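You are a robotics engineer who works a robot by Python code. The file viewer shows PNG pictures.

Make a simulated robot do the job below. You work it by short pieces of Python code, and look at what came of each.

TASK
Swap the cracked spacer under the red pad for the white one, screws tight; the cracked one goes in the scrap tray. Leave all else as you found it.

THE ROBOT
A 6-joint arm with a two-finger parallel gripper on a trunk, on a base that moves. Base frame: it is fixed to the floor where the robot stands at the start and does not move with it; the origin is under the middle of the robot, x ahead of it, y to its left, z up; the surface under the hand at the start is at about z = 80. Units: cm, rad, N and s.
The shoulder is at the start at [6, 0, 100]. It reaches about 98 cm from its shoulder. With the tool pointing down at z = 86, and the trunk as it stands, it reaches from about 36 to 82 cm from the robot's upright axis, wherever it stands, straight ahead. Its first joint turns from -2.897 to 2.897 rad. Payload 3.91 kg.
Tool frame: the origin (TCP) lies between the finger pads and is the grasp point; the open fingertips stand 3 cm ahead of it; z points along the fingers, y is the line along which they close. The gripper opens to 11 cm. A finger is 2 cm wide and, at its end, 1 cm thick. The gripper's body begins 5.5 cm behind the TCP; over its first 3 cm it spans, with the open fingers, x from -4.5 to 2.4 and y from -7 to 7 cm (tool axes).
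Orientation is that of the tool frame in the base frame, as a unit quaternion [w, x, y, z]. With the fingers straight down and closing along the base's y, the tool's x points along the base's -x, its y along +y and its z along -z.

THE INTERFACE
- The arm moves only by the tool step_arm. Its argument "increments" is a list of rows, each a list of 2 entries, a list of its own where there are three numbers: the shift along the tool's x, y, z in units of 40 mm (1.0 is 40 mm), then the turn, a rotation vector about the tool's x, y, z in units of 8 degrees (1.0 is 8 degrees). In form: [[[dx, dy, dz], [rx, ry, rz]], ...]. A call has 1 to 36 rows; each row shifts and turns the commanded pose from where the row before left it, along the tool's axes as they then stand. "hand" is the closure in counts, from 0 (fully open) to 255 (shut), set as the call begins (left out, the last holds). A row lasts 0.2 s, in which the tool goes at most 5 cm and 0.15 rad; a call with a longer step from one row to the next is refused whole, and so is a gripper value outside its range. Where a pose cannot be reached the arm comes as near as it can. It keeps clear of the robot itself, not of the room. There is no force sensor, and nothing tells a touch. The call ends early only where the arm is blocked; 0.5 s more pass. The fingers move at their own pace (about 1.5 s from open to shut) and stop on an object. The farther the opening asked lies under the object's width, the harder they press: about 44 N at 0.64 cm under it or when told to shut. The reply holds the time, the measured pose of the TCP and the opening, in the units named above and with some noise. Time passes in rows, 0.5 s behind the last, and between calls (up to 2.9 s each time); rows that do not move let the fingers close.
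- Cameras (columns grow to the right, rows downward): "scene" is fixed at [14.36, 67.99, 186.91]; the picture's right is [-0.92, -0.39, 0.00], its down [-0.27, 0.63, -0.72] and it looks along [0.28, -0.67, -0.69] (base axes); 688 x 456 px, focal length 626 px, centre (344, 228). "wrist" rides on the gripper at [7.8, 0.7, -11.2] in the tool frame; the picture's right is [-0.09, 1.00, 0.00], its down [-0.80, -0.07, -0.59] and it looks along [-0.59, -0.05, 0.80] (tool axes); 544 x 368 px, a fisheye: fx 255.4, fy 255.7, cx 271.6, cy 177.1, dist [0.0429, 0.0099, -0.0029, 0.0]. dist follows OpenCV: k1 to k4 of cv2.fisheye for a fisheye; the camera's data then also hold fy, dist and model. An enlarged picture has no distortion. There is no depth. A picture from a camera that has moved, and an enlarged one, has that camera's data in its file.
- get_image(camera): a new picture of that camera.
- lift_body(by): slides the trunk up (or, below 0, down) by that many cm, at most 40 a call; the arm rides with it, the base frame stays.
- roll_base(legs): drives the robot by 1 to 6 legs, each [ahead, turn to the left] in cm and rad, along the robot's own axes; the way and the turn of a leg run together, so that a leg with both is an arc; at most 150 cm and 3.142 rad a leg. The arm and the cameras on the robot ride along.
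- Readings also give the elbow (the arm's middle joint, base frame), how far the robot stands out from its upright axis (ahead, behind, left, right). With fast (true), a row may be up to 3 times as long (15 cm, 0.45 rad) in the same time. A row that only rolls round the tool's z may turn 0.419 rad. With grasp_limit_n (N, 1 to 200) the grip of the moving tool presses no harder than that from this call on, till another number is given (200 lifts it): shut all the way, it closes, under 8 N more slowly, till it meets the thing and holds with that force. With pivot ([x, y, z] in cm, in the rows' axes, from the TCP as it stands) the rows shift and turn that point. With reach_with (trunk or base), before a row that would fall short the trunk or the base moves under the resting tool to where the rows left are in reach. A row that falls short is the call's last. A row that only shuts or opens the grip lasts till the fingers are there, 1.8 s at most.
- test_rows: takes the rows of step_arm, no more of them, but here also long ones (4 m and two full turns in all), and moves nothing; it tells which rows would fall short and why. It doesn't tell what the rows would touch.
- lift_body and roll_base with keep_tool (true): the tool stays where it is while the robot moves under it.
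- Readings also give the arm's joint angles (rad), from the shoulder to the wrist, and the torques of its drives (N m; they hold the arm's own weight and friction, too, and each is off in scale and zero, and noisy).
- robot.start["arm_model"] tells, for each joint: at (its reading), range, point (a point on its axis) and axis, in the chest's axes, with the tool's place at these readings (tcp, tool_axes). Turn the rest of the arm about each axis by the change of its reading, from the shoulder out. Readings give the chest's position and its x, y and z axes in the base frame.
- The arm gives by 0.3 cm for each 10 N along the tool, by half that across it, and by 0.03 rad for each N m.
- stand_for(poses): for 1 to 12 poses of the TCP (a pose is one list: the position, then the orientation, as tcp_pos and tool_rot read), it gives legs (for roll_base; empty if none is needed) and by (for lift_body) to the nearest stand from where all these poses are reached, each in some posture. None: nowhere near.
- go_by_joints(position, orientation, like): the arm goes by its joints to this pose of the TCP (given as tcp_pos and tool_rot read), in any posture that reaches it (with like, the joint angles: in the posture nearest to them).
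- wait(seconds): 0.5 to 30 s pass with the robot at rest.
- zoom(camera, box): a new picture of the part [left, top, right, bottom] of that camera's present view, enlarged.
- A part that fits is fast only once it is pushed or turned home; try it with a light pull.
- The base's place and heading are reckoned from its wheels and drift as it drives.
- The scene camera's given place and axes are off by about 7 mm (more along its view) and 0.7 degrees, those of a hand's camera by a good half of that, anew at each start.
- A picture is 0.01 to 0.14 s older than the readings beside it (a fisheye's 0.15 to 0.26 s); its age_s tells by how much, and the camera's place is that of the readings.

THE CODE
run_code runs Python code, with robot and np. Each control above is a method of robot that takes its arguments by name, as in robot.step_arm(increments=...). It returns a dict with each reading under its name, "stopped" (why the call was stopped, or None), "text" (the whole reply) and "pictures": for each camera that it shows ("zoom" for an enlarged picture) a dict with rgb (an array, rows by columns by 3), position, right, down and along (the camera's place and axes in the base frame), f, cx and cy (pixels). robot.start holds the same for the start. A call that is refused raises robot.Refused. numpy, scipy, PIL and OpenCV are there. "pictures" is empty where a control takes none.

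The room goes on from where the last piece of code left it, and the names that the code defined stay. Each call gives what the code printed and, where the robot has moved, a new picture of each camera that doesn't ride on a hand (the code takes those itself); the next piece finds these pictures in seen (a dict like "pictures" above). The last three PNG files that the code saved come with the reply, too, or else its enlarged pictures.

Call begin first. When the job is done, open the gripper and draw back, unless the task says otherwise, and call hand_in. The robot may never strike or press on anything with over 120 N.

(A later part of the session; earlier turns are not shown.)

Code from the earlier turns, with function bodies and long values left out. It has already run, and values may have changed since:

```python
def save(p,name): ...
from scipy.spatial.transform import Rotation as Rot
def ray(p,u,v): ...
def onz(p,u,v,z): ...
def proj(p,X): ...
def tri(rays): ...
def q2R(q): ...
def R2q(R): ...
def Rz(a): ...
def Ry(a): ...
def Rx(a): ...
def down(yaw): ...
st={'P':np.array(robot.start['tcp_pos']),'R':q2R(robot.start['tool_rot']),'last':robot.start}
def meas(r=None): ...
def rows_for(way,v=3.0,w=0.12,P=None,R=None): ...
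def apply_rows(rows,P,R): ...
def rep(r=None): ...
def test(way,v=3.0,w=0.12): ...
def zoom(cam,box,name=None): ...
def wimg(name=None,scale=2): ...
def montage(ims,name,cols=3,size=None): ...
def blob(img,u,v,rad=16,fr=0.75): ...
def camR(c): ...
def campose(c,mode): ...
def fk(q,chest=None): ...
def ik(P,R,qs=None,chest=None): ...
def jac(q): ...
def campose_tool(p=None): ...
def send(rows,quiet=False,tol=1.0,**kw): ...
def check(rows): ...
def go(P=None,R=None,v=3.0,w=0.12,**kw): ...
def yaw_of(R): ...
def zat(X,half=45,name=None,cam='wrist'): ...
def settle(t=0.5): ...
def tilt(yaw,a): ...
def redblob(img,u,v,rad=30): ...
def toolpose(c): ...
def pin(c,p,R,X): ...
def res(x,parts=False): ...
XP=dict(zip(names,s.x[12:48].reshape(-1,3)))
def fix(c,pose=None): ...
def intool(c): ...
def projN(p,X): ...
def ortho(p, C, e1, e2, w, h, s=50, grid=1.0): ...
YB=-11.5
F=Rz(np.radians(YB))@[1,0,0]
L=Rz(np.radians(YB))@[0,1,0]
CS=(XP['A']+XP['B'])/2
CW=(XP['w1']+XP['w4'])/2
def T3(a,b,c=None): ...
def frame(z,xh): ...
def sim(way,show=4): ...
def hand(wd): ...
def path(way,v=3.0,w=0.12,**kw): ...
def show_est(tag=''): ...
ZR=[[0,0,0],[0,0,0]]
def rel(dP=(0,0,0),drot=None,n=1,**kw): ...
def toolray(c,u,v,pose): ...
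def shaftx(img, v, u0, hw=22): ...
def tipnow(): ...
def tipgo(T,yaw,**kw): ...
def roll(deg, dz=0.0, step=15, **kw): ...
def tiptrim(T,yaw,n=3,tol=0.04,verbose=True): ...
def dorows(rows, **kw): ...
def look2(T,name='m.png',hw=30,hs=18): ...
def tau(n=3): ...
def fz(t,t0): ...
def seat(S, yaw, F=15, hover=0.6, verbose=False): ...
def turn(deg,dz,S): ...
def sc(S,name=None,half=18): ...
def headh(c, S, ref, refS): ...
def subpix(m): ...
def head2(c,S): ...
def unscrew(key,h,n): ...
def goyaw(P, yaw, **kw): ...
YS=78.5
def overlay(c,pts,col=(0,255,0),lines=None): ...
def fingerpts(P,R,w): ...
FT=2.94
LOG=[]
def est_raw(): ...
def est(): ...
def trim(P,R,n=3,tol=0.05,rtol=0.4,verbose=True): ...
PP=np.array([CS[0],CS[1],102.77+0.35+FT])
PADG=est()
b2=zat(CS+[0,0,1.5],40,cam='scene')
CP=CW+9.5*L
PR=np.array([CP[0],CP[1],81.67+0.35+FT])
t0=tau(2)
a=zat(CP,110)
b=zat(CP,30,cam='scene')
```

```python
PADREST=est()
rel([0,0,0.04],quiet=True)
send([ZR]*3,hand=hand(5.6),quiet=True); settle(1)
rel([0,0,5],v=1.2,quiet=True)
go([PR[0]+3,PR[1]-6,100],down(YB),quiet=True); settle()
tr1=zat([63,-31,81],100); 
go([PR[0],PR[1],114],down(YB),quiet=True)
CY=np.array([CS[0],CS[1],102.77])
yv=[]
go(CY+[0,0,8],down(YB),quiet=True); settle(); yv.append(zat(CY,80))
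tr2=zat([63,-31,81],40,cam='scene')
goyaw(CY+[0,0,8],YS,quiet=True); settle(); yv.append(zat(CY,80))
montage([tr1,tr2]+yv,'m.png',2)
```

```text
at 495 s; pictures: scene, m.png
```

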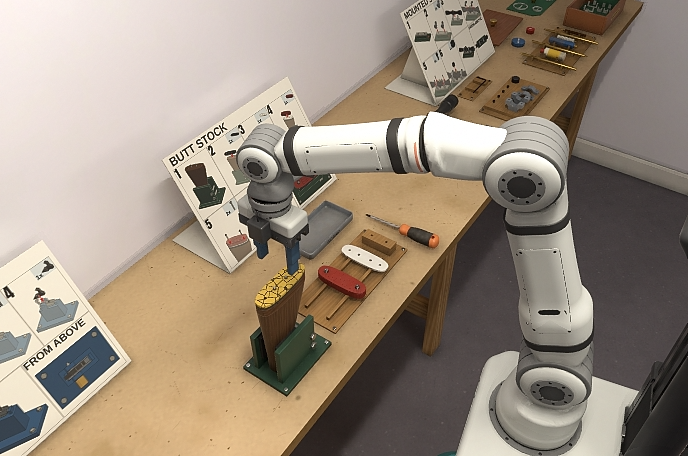

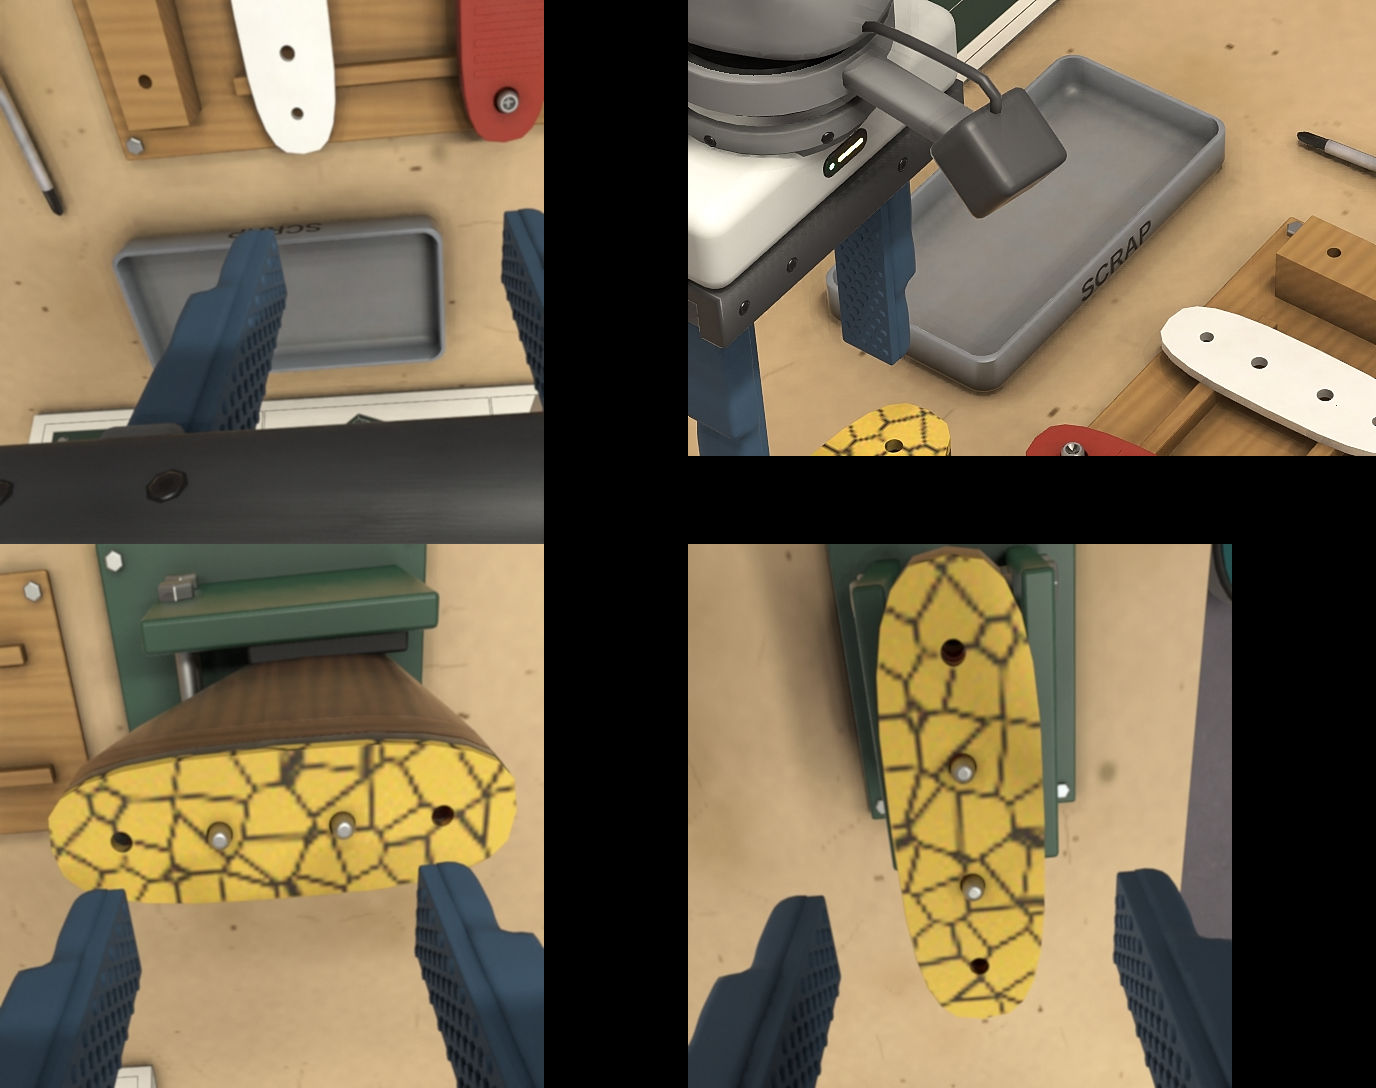

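```python
fy0,fy1,fb2=fix(yv[0]),fix(yv[1]),fix(b2)
for n,(p0,p1,p2) in dict(hA=((121,841),(952,653),(1139,223)),hB=((443,815),(979,966),(971,389)),pA=((219,840),(964,772),(1087,263)),pB=((344,830),(974,891),(1022,326))).items():
    Xp,e=tri([ray(fy0,p0[0],p0[1]-544),ray(fy1,p1[0]-688,p1[1]-544),ray(fb2,p2[0]-688,p2[1])]); XP[n]=Xp; print(n,Xp,np.round(e,3),(Xp-CS)@F,(Xp-CS)@L)
ft1,ft2=fix(tr1),fix(tr2)
c1=tri([ray(ft1,117,258),ray(ft2,1222-688,122)]); c2=tri([ray(ft1,438,230),ray(ft2,985-688,360)]); print(c1,c2)
zr=(c1[0][2]+c2[0][2])/2
for Xp in [c1[0],c2[0],onz(ft1,440,356,zr),onz(ft2,1070-688,57,zr)]: print(Xp,Xp@F,Xp@L)
print('card foot',onz(ft1,300,398,80.1)@F,onz(ft1,500,388,80.1)@F)
montage([ortho(ft1,[63,-30,zr],L,-F,24,16,30)],'t.png')
print(np.array([63,-30,zr])@F,np.array([63,-30,zr])@L)
```

```text
hA [ 53.551  -0.007 102.796] [0.047 0.023 0.051] -0.008382794660332893 -4.126849421340837
hB [ 55.23    8.202 102.805] [0.082 0.047 0.054] 3.5840439370649767e-06 4.252105306557382
pA [ 54.058   2.536 103.264] [0.07  0.048 0.026] -0.018453167868044365 -1.5338953640913418
pB [ 54.71    5.661 103.256] [0.082 0.072 0.021] -0.0026185138355505583 1.658202057822589
(array([ 58.001, -38.768,  82.855]), [np.float64(0.03940019178616002), np.float64(0.039400191786146226)]) (array([ 61.551, -22.153,  82.339]), [np.float64(0.05679869395989624), np.float64(0.056798693959912605)])
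[ 58.001 -38.768  82.855] 64.56609129615039 -26.42607908710526
[ 61.551 -22.153  82.339] 64.7322826219519 -9.437068480379965
[ 69.468 -23.928  82.597] 72.84405199586652 -9.598388178380372
[ 66.026 -40.37   82.597] 72.74916687391878 -26.39618170025296
card foot 77.58247966502006 77.93884456372915
67.71629442362818 -16.837561270341467
at 495 s; pictures: t.png
```

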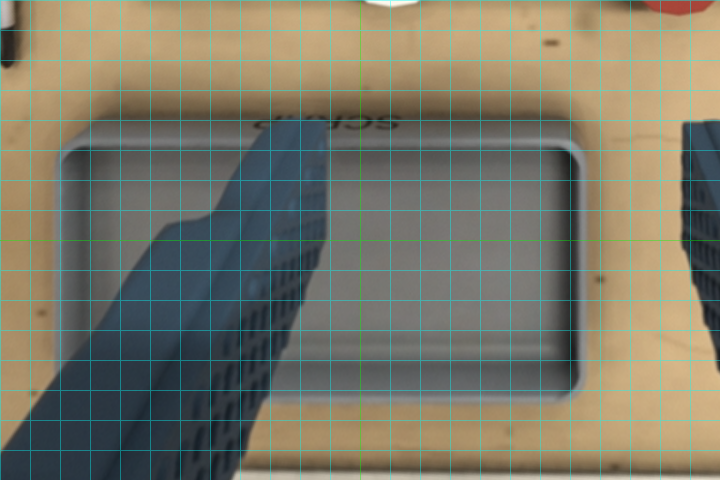

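```python
CP0=(XP['pA']+XP['pB'])/2
PY=np.array([CS[0],CS[1],102.3+0.12+FT])+0.04*L
go(PY+[0,0,1.5],down(YS),v=1.5,quiet=True); settle(); trim(PY+[0,0,1.5],down(YS),2,tol=0.08,rtol=0.3)
go(PY,down(YS),v=0.5,quiet=True); settle(); trim(PY,down(YS),4,tol=0.045,rtol=0.6)
send([ZR],hand=255,grasp_limit_n=6,quiet=True); settle(1.0)
send([ZR],hand=255,grasp_limit_n=15,quiet=True); settle(1.0); rep(); YG=est(); print(YG[0]-PY)
b0=zat(CS-[0,0,2]-2*F,16,cam='scene'); t0=tau(2)
for dz in [0.15,0.2]:
    rel([0,0,dz],v=0.3,quiet=True); t=tau(1); print(est()[0]-PY,fz(t,t0).round(1))
b=zat(CS-[0,0,2],28,cam='scene'); montage([b0,b],'m.png')
```

```text
trim 0 [-0.171 -0.001 -0.063] [-0.169 -0.374  0.29 ]
 trim 1 [-0.     0.108  0.098] [-0.347  0.056 -0.182]
 trim 2 [ 0.037 -0.032 -0.024] [0.036 0.295 0.298]
 trim 0 [ 0.033 -0.04  -0.172] [0.036 0.299 0.264]
 trim 1 [ 0.112 -0.002  0.067] [0.067 0.353 0.288]
 trim 2 [ 0.    -0.023 -0.029] [0.035 0.308 0.253]
t 506.8 P [ 54.48   4.11 105.31] err [ 0.09   0.036 -0.05 ] rerr [-0.25  -0.056 -0.107] w 3.88 
   q [-0.087, 0.248, 0.0, 1.754, -0.003, 1.141, -1.278] tau [0.17, -18.82, 0.04, -11.91, 0.01, 0.0, 0.06] 
[ 0.043  0.036 -0.09 ]
[0.056 0.029 0.033] -1.1
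[0.005 0.006 0.28 ] 0.2
at 510 s; pictures: scene, m.png
```

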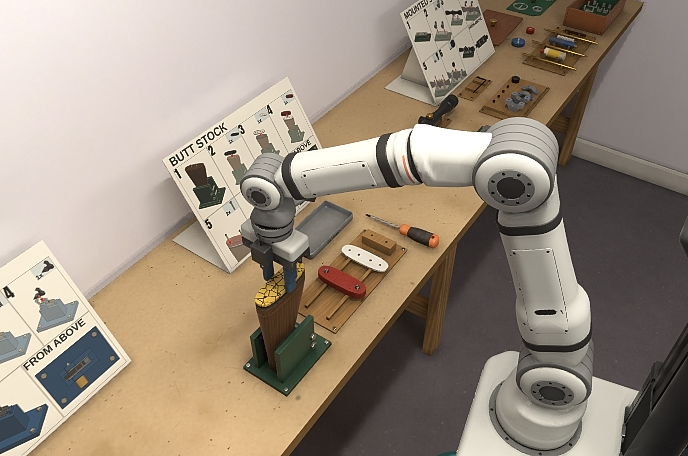

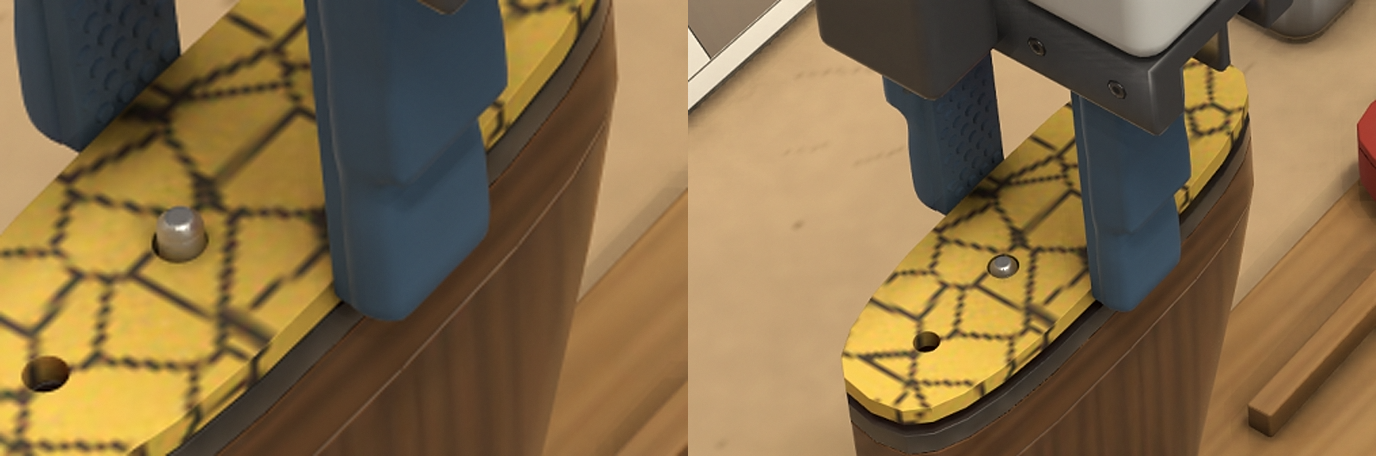

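```python
for dz in [0.3,0.4,0.6]:
    rel([0,0,dz],v=0.3,quiet=True); t=tau(1); print(est()[0]-PY,fz(t,t0).round(1))
rel([0,0,6],v=1.5,quiet=True)
PT_=68.6*F-18.1*L+np.array([0,0,80.35+0.03+FT])
go([55,-22,112],down(YS),v=2,quiet=True)
go(PT_+[0,0,12],down(YS),v=2,quiet=True); 
go(PT_+[0,0,4],down(YS),v=1.5,quiet=True); settle(); trim(PT_+[0,0,4],down(YS),1,tol=0.15)
a=zat(PT_,130); b=zat(PT_,45,cam='scene'); montage([a,b],'m.png')
```

```text
[-0.044  0.03   0.616] 0.5
[-0.047 -0.022  1.061] 0.8
[ 0.014 -0.016  1.598] 0.6
 trim 0 [ 0.018  0.207 -0.13 ] [ 0.224 -0.037  0.258]
 trim 1 [-0.032  0.084 -0.025] [0.161 0.009 0.194]
at 524 s; pictures: scene, m.png
```

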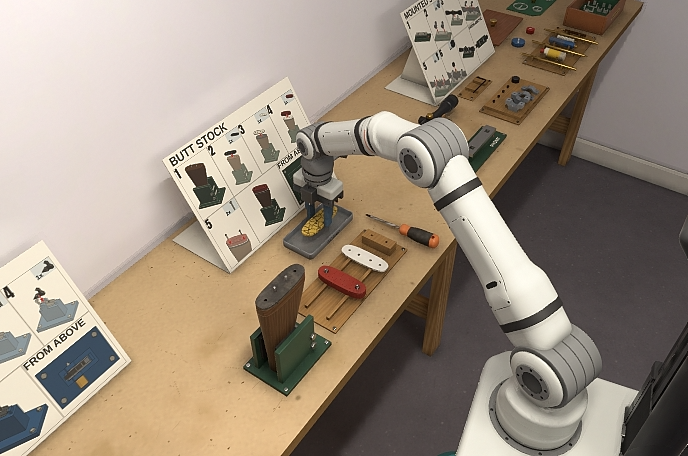

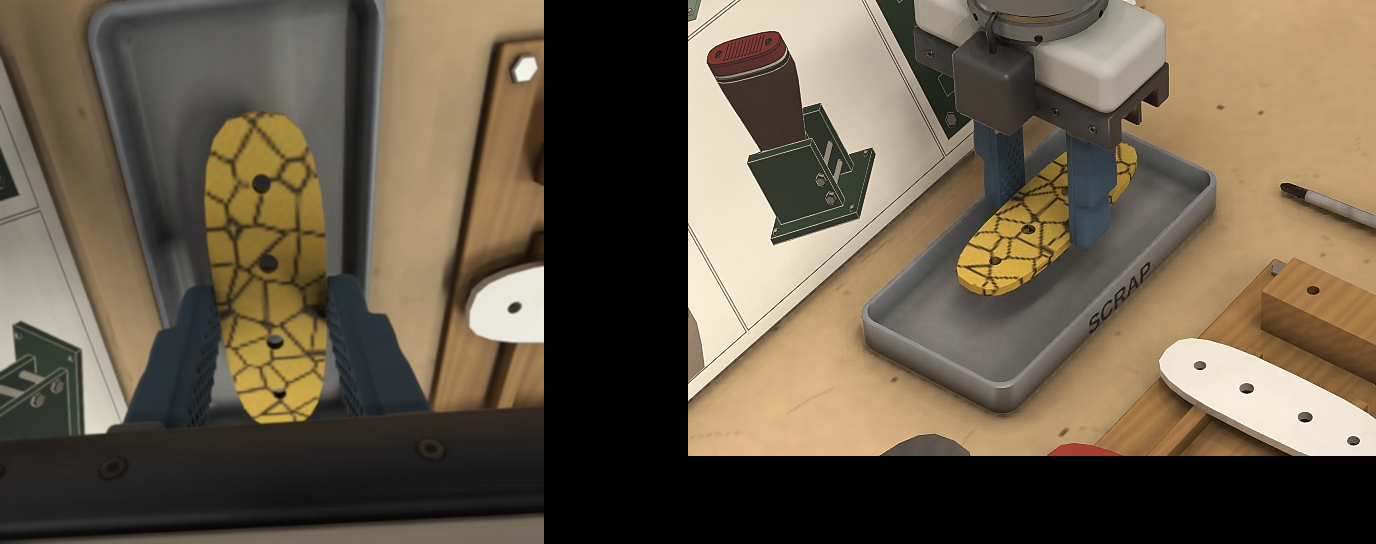

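```python
t0=tau(2)
for dz in [2.0,1.2,0.4,0.2,0.15,0.15,0.15,0.15]:
    rel([0,0,-dz],v=0.5,quiet=True); t=tau(1); f=fz(t,t0); print(est()[0]-PT_,f.round(1))
    if f>2.0: break
rel([0,0,0.05],quiet=True)
send([ZR]*3,hand=hand(4.8),quiet=True); settle(1); rep()
rel([0,0,5],v=1.0,quiet=True); rel([0,0,6],v=2.0,quiet=True)
goyaw(CW+[0,0,11],YB,hand=hand(5.6),quiet=True)
go(CW+[0,0,5],down(YB),v=1.5,quiet=True); settle(); trim(CW+[0,0,5],down(YB),3,tol=0.07,rtol=0.3)
a=zat(CW,100); b=zat(PT_-[0,0,3],45,cam='scene'); montage([a,b],'m.png')
```

```text
[-0.077 -0.088  2.103] -0.2
[-0.032  0.066  0.76 ] -0.6
[-0.023  0.086  0.318] -0.4
[-0.034  0.091  0.344] 3.5
t 532.6 P [ 63.6  -31.24  83.49] err [-0.014  0.173 -0.08 ] rerr [-0.25  -0.056 -0.107] w 4.79 
   q [0.496, 0.88, 0.0, 1.316, -0.003, 0.944, -1.861] tau [0.06, -30.87, 0.0, -11.0, 0.08, 0.09, 0.05] 
 trim 0 [-0.106 -0.13  -0.065] [0.039 0.21  0.093]
 trim 1 [-0.005  0.057 -0.118] [0.018 0.256 0.084]
 trim 2 [0.07  0.056 0.219] [-0.011  0.242  0.068]
 trim 3 [ 0.043 -0.028 -0.036] [0.018 0.257 0.139]
at 543 s; pictures: scene, m.png
```

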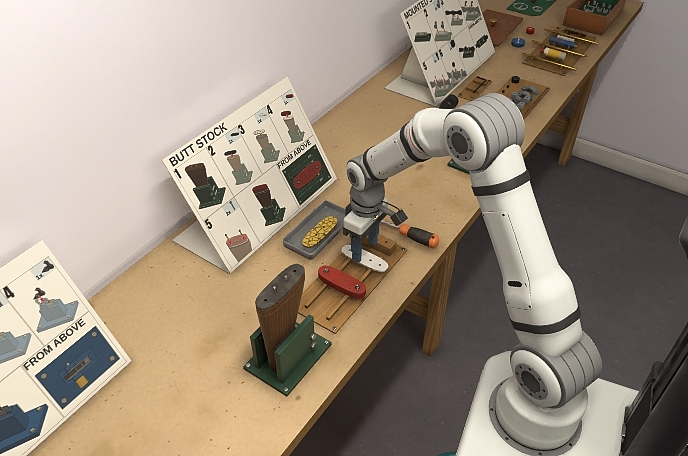

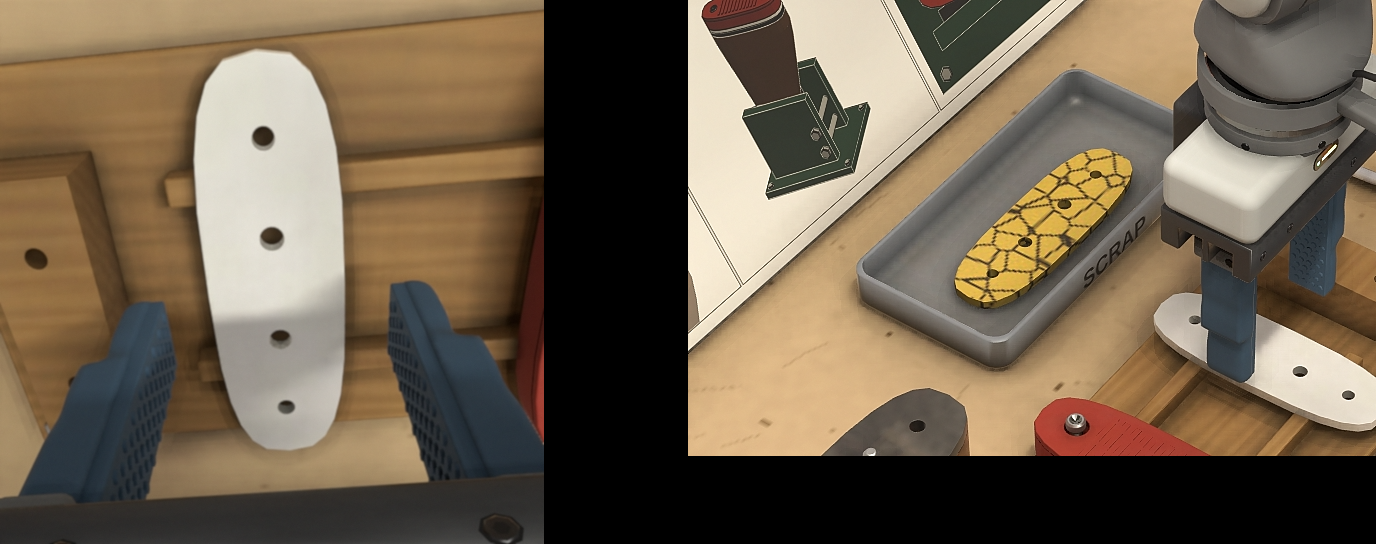

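```python
send([ZR]*3,hand=hand(0.8),quiet=True); settle(1)
t0=tau(3)
for dz in [1.3,0.35,0.15,0.12,0.12,0.12,0.12,0.12]:
    rel([0,0,-dz],v=0.5,quiet=True); t=tau(2); P,R=est(); f=fz(t,t0); print(round(st['P'][2]-CW[2],2),round(P[2]-CW[2],3),round(fk(st['last']['joint angles'])[0][2]-CW[2],3),f.round(1))
    if f>3: break
ZWT=P[2]-FT; print('white top',ZWT)
go(CW+[0,0,4.3],down(YB),v=1,quiet=True); send([ZR]*3,hand=hand(5.4),quiet=True); settle(1)
PW=np.array([CW[0],CW[1],ZWT-0.5+0.08+FT])
go(PW,down(YB),v=0.5,quiet=True); settle(); trim(PW,down(YB),4,tol=0.045,rtol=0.4)
a=zat(CW,100); b=zat(CW,22,cam='scene'); montage([a,b],'m.png')
```

```text
3.7 3.763 3.846 -0.2
3.35 3.288 3.361 -0.4
3.2 3.217 3.259 -0.7
3.08 3.148 3.208 -0.5
2.96 2.957 3.03 -0.6
2.84 2.954 3.01 3.5
white top 82.18826053808348
 trim 0 [ 0.11  -0.155  0.093] [0.013 0.013 0.084]
 trim 1 [ 0.006 -0.002 -0.096] [-0.046  0.056  0.104]
 trim 2 [ 0.001 -0.002  0.036] [0.01  0.008 0.063]
at 566 s; pictures: scene, m.png
```

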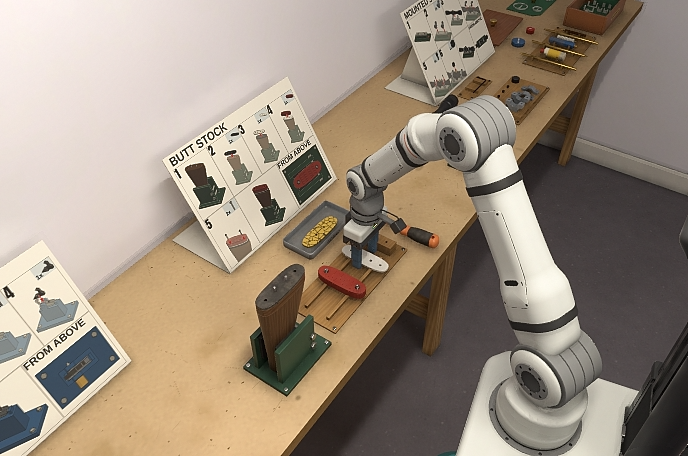

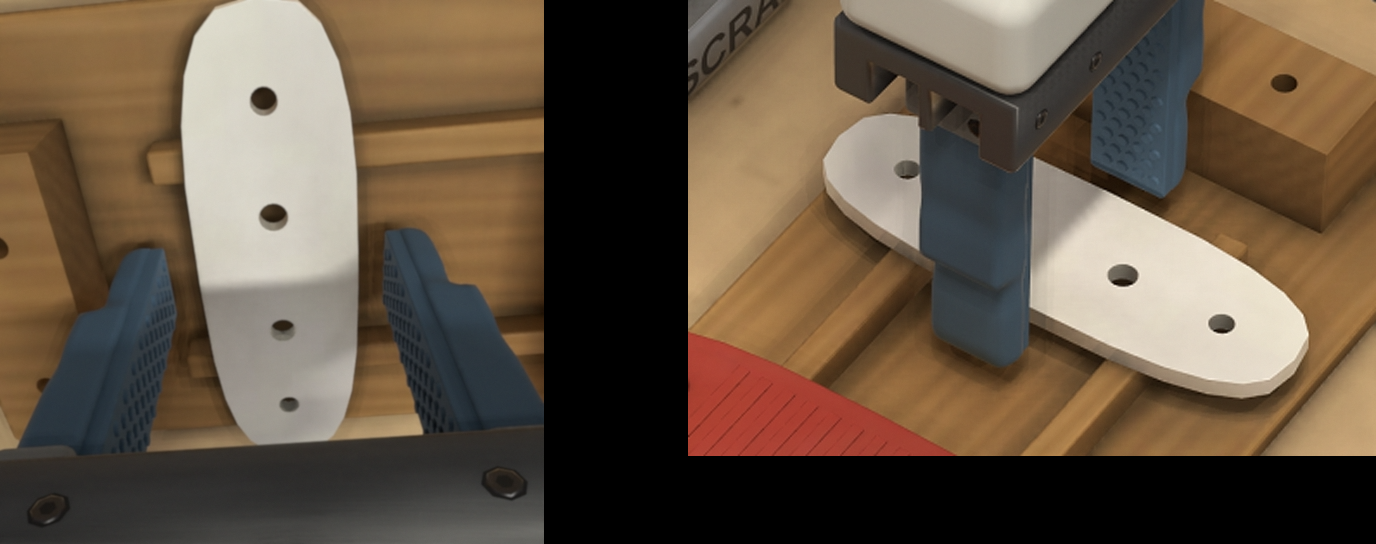

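```python
send([ZR],hand=255,grasp_limit_n=6,quiet=True); settle(1.0)
send([ZR],hand=255,grasp_limit_n=20,quiet=True); settle(1.0); rep(); WG=est(); print(WG[0]-PW)
wa=zat(CW,100)
rel([0,0,1.0],v=0.4,quiet=True); rel([0,0,4],v=1.2,quiet=True); settle()
P,R=est(); wb=zat(P+R@[0,0,2.5],100); wsc=zat(P+R@[0,0,2.5],25,cam='scene'); wsc['est']=(P,R)
zt=WG[0][2]-ZWT; print('white top in tool z',zt)
def holes(c,zt,guess=None,xs=(4.193,1.598,-1.598,-4.193),rad=22):
    ct=intool(c); out=[]
    for i,x in enumerate(xs):
        g=np.array([x,0,zt]) if guess is None else guess[i]
        im=ortho(ct,g,[1,0,0],[0,-1,0],1.4,1.4,60,0)
        uv,sz=blob(im,41.5,41.5,rad=38,fr=0.88)
        out.append(g+np.array([(uv[0]-41.5)/60,(uv[1]-41.5)/60,0])); print(out[-1],sz/60)
    return np.array(out)
H1=holes(wa,zt); H2=holes(wb,zt)
print(np.linalg.norm(H2[0]-H2[3]),np.linalg.norm(H2[1]-H2[2]))
montage([wb,wsc],'m.png')
```

```text
t 571.1 P [ 49.8  -26.28  84.64] err [ 0.04  -0.037 -0.068] rerr [ 0.     0.    -0.092] w 3.89 
   q [0.541, 0.572, 0.0, 1.888, 0.002, 0.682, -0.339] tau [0.11, -23.37, 0.42, -8.65, 0.06, 0.05, 0.05] 
[ 0.019 -0.074 -0.037]
white top in tool z 2.4832138929942005
[ 4.293 -0.01   2.483] [0.603 0.613]
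[ 1.702 -0.004  2.483] [0.703 0.715]
[-1.488 -0.007  2.483] [0.697 0.718]
[-4.091  0.002  2.483] [0.613 0.629]
[ 4.292 -0.009  2.483] [0.611 0.621]
[ 1.701 -0.003  2.483] [0.709 0.721]
[-1.498 -0.004  2.483] [0.728 0.732]
[-4.102 -0.002  2.483] [0.618 0.635]
8.393798694207625 3.198896660323221
at 574 s; pictures: scene, m.png
```

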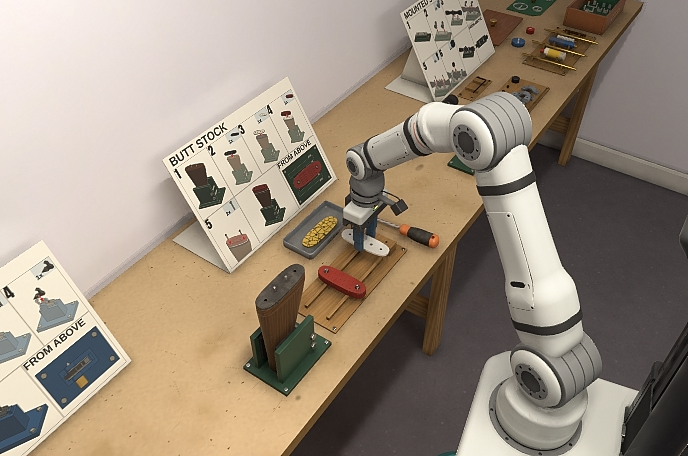

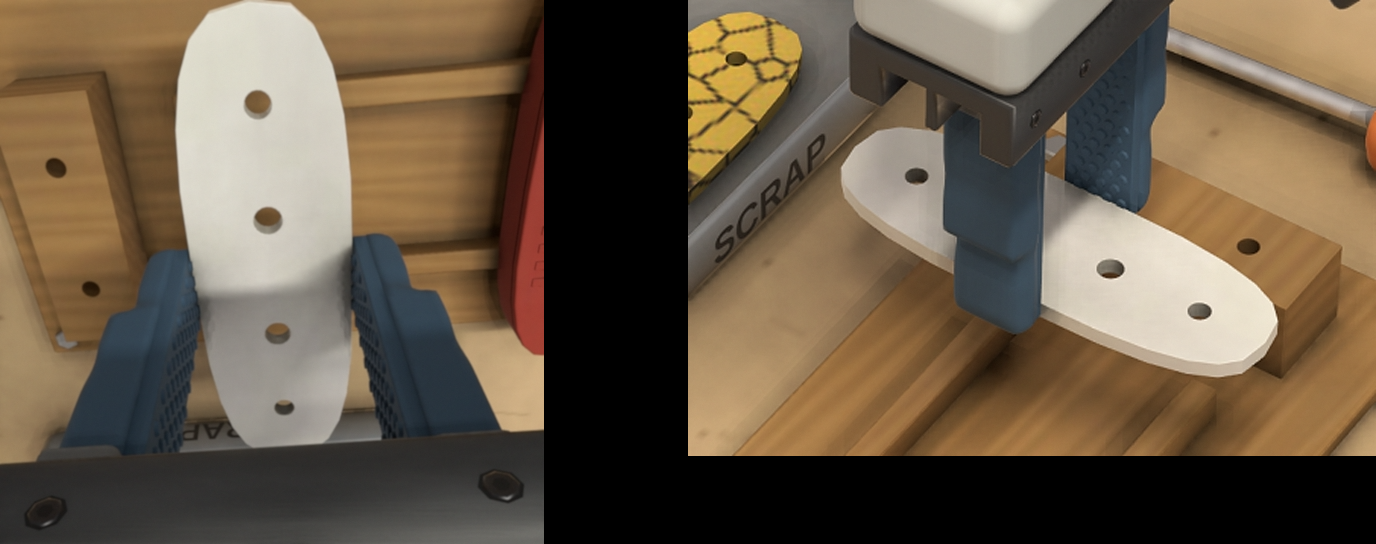

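```python
WC=np.array([0.1,-0.004,zt])
bare=zat(CS-[0,0,1.5],24,cam='scene'); save(bare,'bare.png')
rel([0,0,10],quiet=True); go([50,-22,112],st['R'],quiet=True)
TGT=np.array([CS[0],CS[1],0])+0.03*L
def Pwhite(ztop): return TGT+[0,0,ztop]-down(YS)@WC
goyaw(Pwhite(109),YS,v=2,w=0.1,quiet=True)
go(Pwhite(105.2),down(YS),v=1,quiet=True); settle(); trim(Pwhite(105.2),down(YS),3,tol=0.06,rtol=0.25)
go(Pwhite(104.05),down(YS),v=0.5,quiet=True); settle(); trim(Pwhite(104.05),down(YS),3,tol=0.04,rtol=0.45)
P,R=est()
a=zat(P+R@[1.7,0,2.5],45); b=zat(CS-[0,0,1.5],24,cam='scene'); montage([a,b],'m.png')
```

```text
trim 0 [-0.02   0.026  0.111] [-0.03  -0.172  0.186]
 trim 1 [-0.031 -0.001  0.061] [-0.07  -0.149  0.142]
 trim 2 [-0.012 -0.035 -0.048] [-0.081 -0.138  0.181]
 trim 0 [-0.094 -0.066 -0.098] [-0.033 -0.183  0.195]
 trim 1 [-0.016  0.02  -0.056] [-0.046 -0.14   0.219]
 trim 2 [-0.005 -0.02   0.07 ] [-0.07  -0.121  0.182]
 trim 3 [ 0.023  0.021 -0.073] [-0.101 -0.137  0.237]
at 588 s; pictures: scene, bare.png, m.png
```

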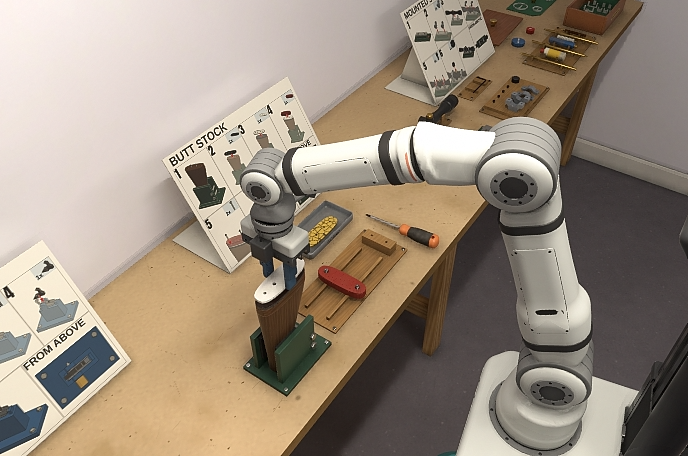

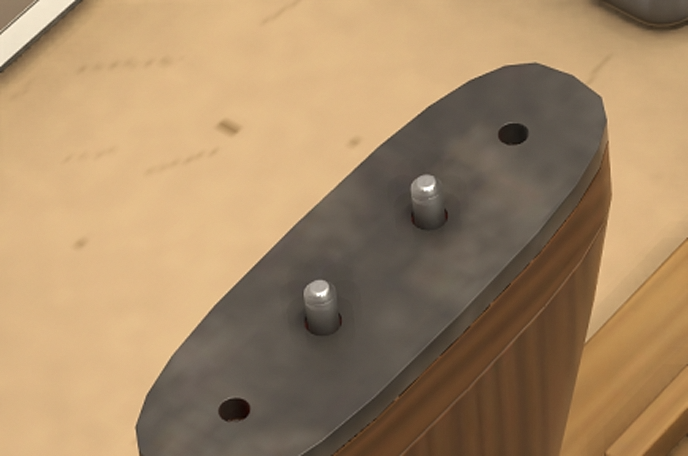

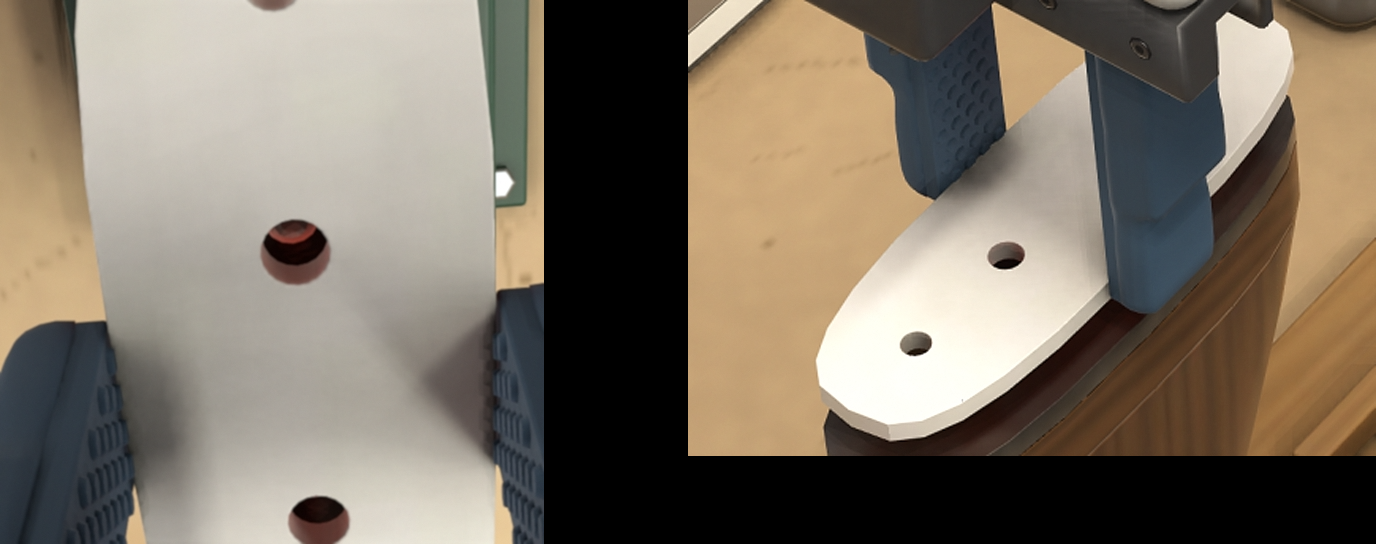

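```python
fb=fix(b); fbare=fix(bare)
zw=(P+R@WC)[2]
h3=onz(fb,*blob(b['rgb'],1005-688,255,rad=26,fr=0.8)[0],zw); h4=onz(fb,*blob(b['rgb'],916-688,343,rad=24,fr=0.8)[0],zw)
pB=onz(fbare,319,287,103.26); pA=onz(fbare,425,182,103.26); dB=onz(fbare,234,409,102.3); dA=onz(fbare,513,133,102.3)
for n,x in dict(h3=h3,h4=h4,pB=pB,pA=pA,dB=dB,dA=dA).items(): print(n,round((x-CS)@F,3),round((x-CS)@L,3),x[2].round(2))
t0=tau(2); st['t0']=t0
for dz in [0.25,0.15,0.15,0.15,0.15,0.2,0.2,0.15,0.1,0.1]:
    rel([0,0,-dz],v=0.3,quiet=True); t=tau(1); f=fz(t,t0); P,R=est(); c=P+R@WC; print(round((c-CS)@F,3),round((c-CS)@L,3),c[2].round(3),f.round(1),t-t0)
    if f>3: break
a=zat(P+R@[1.7,0,2.5],70); b=zat(CS-[0,0,1.5],24,cam='scene'); montage([a,b],'m.png')
```

```text
h3 -0.034 1.58 104.12
h4 -0.033 4.174 104.12
pB -0.015 1.627 103.26
pA -0.005 -1.548 103.26
dB -0.015 4.221 102.3
dA -0.023 -4.148 102.3
-0.146 0.028 103.778 0.5 [ 0.1    0.395 -0.145 -0.05   0.005  0.035  0.01 ]
-0.093 0.025 103.641 0.0 [ 0.09  -0.085 -0.045  0.15  -0.035  0.015 -0.01 ]
-0.018 0.002 103.56 -0.2 [-0.13  -0.255 -0.125  0.15   0.035 -0.005  0.03 ]
0.012 -0.062 103.371 1.5 [ 1.26   0.375 -0.165  1.06  -0.735  0.225  0.04 ]
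0.03 0.001 103.181 0.6 [ 1.29   0.045 -0.295  0.52  -0.535  0.105  0.03 ]
0.023 -0.043 103.06 2.3 [ 1.9    0.665 -0.075  1.39  -0.885  0.255  0.   ]
0.019 -0.052 102.899 2.0 [ 1.82   0.535 -0.065  1.28  -0.835  0.245 -0.01 ]
0.043 -0.019 102.723 1.5 [ 1.17   0.325 -0.255  1.05  -0.625  0.065  0.03 ]
0.014 -0.011 102.721 4.2 [ 0.63   1.105 -0.165  2.77  -0.325  0.335 -0.05 ]
at 599 s; pictures: scene, m.png
```

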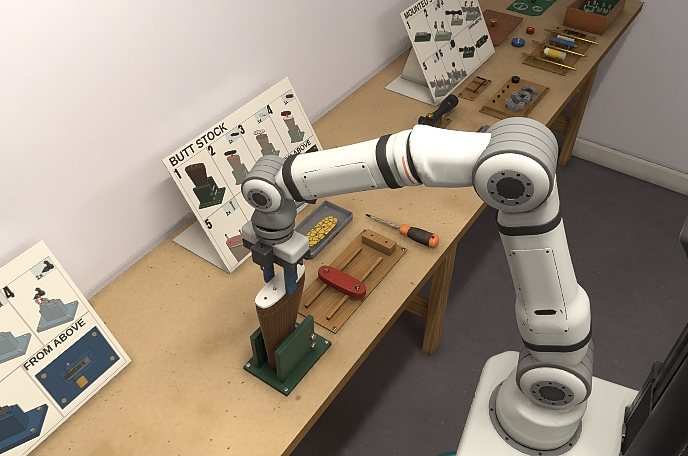

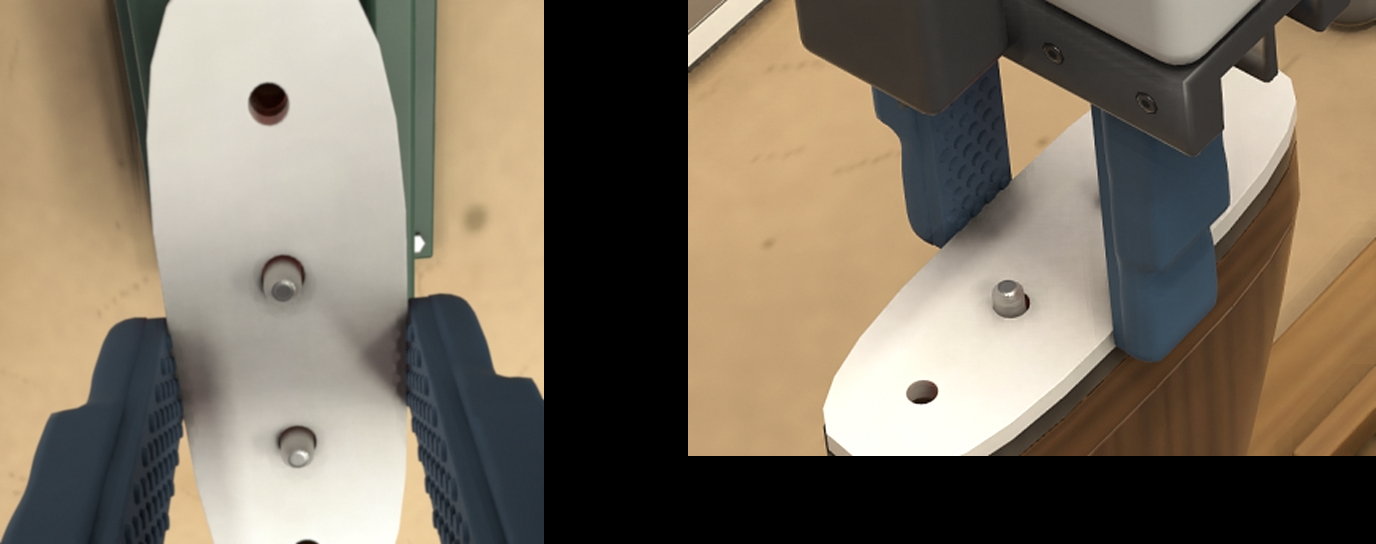

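```python
def sceneB(ztop,name=None):
    c=zat(CS+2.9*L+[0,0,ztop-CS[2]],18,cam='scene'); fc=fix(c)
    u,v=proj(fc,CS+4.2*L+[0,0,ztop-CS[2]]); uv,sz=blob(c['rgb'],u,v,rad=32,fr=0.8); h=onz(fc,*uv,ztop)
    print('white hole B',round((h-CS)@F,3),round((h-CS)@L,3)); return c
c=sceneB(102.75)
a=zat(P+R@[1.7,0,2.5],70); fa=intool(a)
# pin tops in the tool frame
zp=P[2]-103.26
for uv in [(283,290),(297,453)]:
    o,d=ray(fa,*uv); print(o+d*(zp-o[2])/d[2])
H3=holes(a,zt,xs=(4.293,))
montage([ortho(fix(c),CS+2.9*L+[0,0,102.75-CS[2]],L,-F,5,2,200,0.5),ortho(fa,[1.6,0,zt],[1,0,0],[0,1,0],8,2,125,0.5)],'m.png',1)
```

```text
white hole B -0.033 4.173
[ 1.675 -0.008  1.945]
[-1.384 -0.011  1.945]
[ 4.28  -0.003  2.483] [0.601 0.61 ]
at 599 s; pictures: m.png
```

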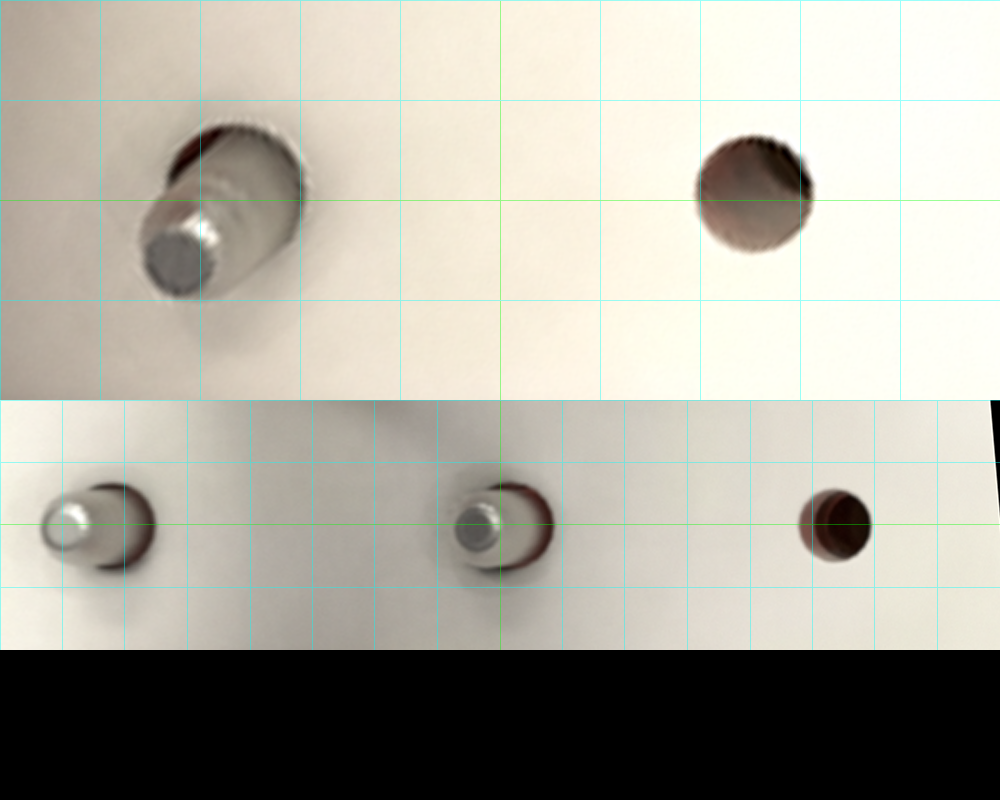

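```python
rel([0,0,0.1],quiet=True); t=tau(2); print(t-t0); sceneB(102.73)
for i in range(3):
    rel(0.04*L+0.015*F,quiet=True); t=tau(2); print(t-t0); c=sceneB(102.73)
    fc=fix(c); u,v=proj(fc,CS+4.2*L+[0,0,102.73-CS[2]]); h=onz(fc,*blob(c['rgb'],u,v,rad=32,fr=0.8)[0],102.73)
    if (h-CS)@L>4.18: break
P,R=est(); a=zat(P+R@[1.7,0,2.5],70); fa=intool(a)
montage([ortho(fix(c),CS+2.9*L+[0,0,102.73-CS[2]],L,-F,5,2,200,0.5),ortho(fa,[1.6,0,zt],[1,0,0],[0,1,0],8,2,125,0.5)],'m.png',1)
```

```text
[ 0.05   0.5   -0.19   0.615 -0.035 -0.005  0.01 ]
white hole B -0.021 4.162
[-0.075  0.41  -0.12   0.75  -0.045 -0.005  0.025]
white hole B -0.02 4.164
[-0.22   0.38  -0.145  0.32  -0.015  0.005  0.045]
white hole B -0.019 4.165
[-0.11   0.335 -0.135  0.61  -0.01   0.005  0.01 ]
white hole B -0.018 4.166
at 604 s; pictures: scene, m.png
```

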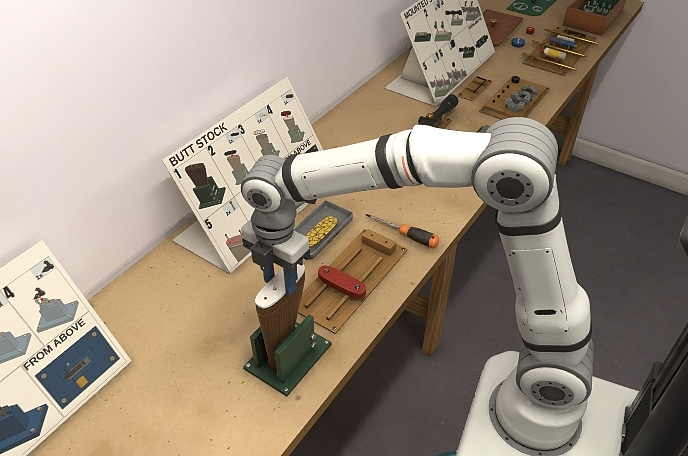

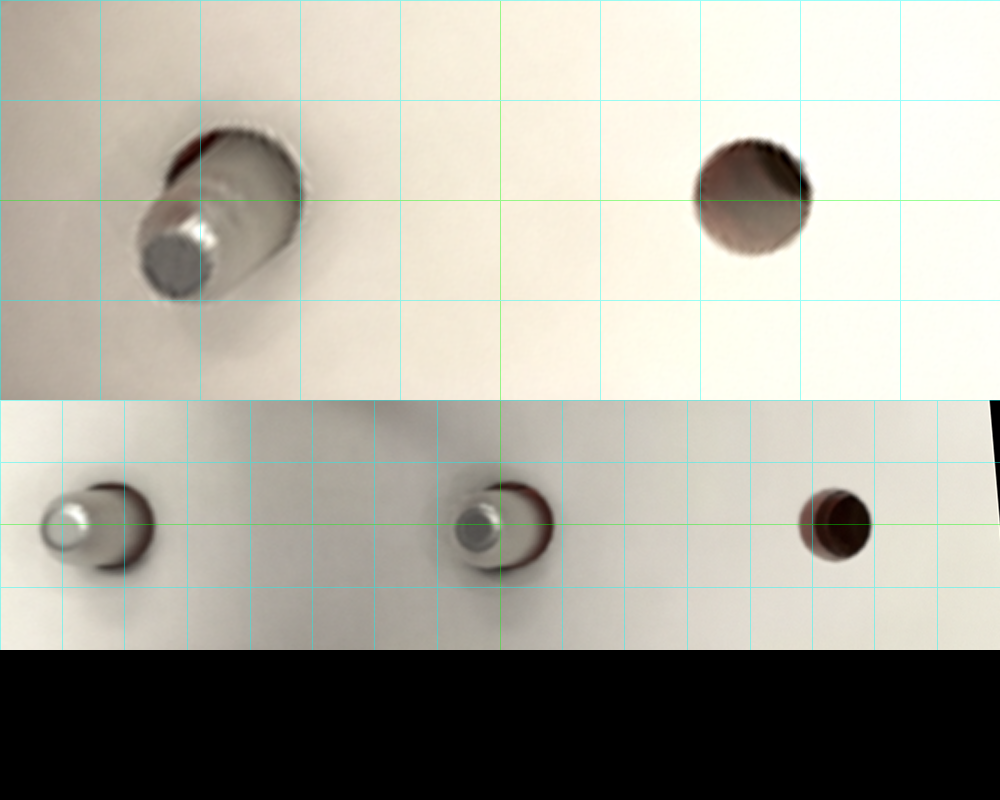

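```python
for i in range(4):
    rel(0.06*L+[0,0,0.02*(i==0)],quiet=True); t=tau(2); print(t-t0); c=sceneB(102.73)
    fc=fix(c); u,v=proj(fc,CS+4.2*L+[0,0,102.73-CS[2]]); h=onz(fc,*blob(c['rgb'],u,v,rad=32,fr=0.8)[0],102.73)
    if (h-CS)@L>4.182: break
P,R=est(); a=zat(P+R@[1.7,0,2.5],70); fa=intool(a)
montage([ortho(fix(c),CS+2.9*L+[0,0,102.73-CS[2]],L,-F,5,2,200,0.5),ortho(fa,[1.6,0,zt],[1,0,0],[0,1,0],8,2,125,0.5)],'m.png',1)
```

```text
[-1.905  0.655 -0.29   0.245  0.79  -0.125  0.03 ]
white hole B -0.033 4.246
at 605 s; pictures: scene, m.png
```

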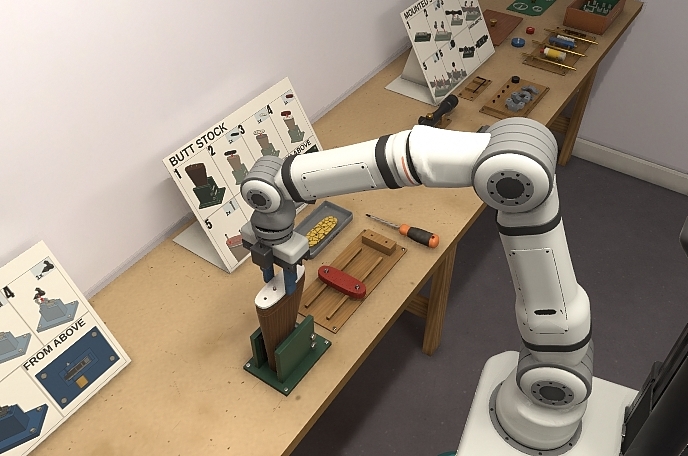

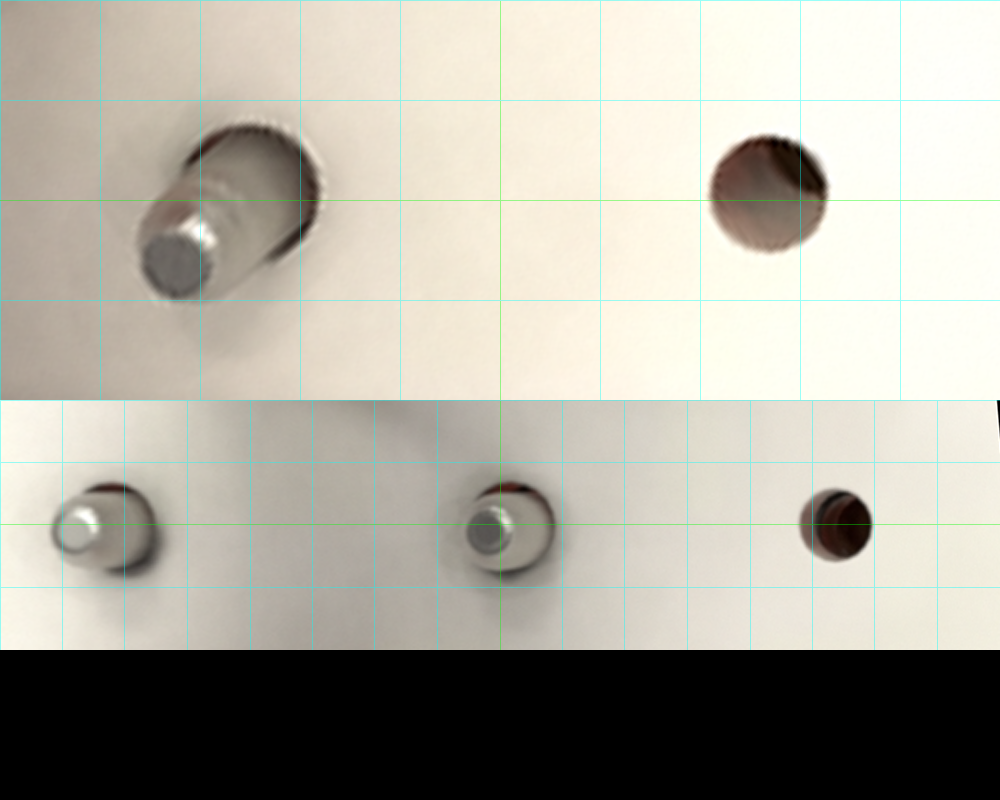

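```python
for i in range(6):
    rel(-0.03*L+0.012*F,quiet=True); t=tau(1); print(t-t0); c=sceneB(102.73)
    fc=fix(c); u,v=proj(fc,CS+4.2*L+[0,0,102.73-CS[2]]); h=onz(fc,*blob(c['rgb'],u,v,rad=32,fr=0.8)[0],102.73)
    if (h-CS)@L<4.228: break
P,R=est(); a=zat(P+R@[1.7,0,2.5],70); fa=intool(a)
montage([ortho(fix(c),CS+2.9*L+[0,0,102.73-CS[2]],L,-F,5,2,200,0.5),ortho(fa,[1.6,0,zt],[1,0,0],[0,1,0],8,2,125,0.5)],'m.png',1)
```

```text
[-1.91   0.445  0.065  0.03   0.825 -0.145  0.06 ]
white hole B -0.033 4.246
[-0.08  -0.115 -0.085  0.15   0.055 -0.015  0.01 ]
white hole B 0.025 4.194
at 607 s; pictures: scene, m.png
```

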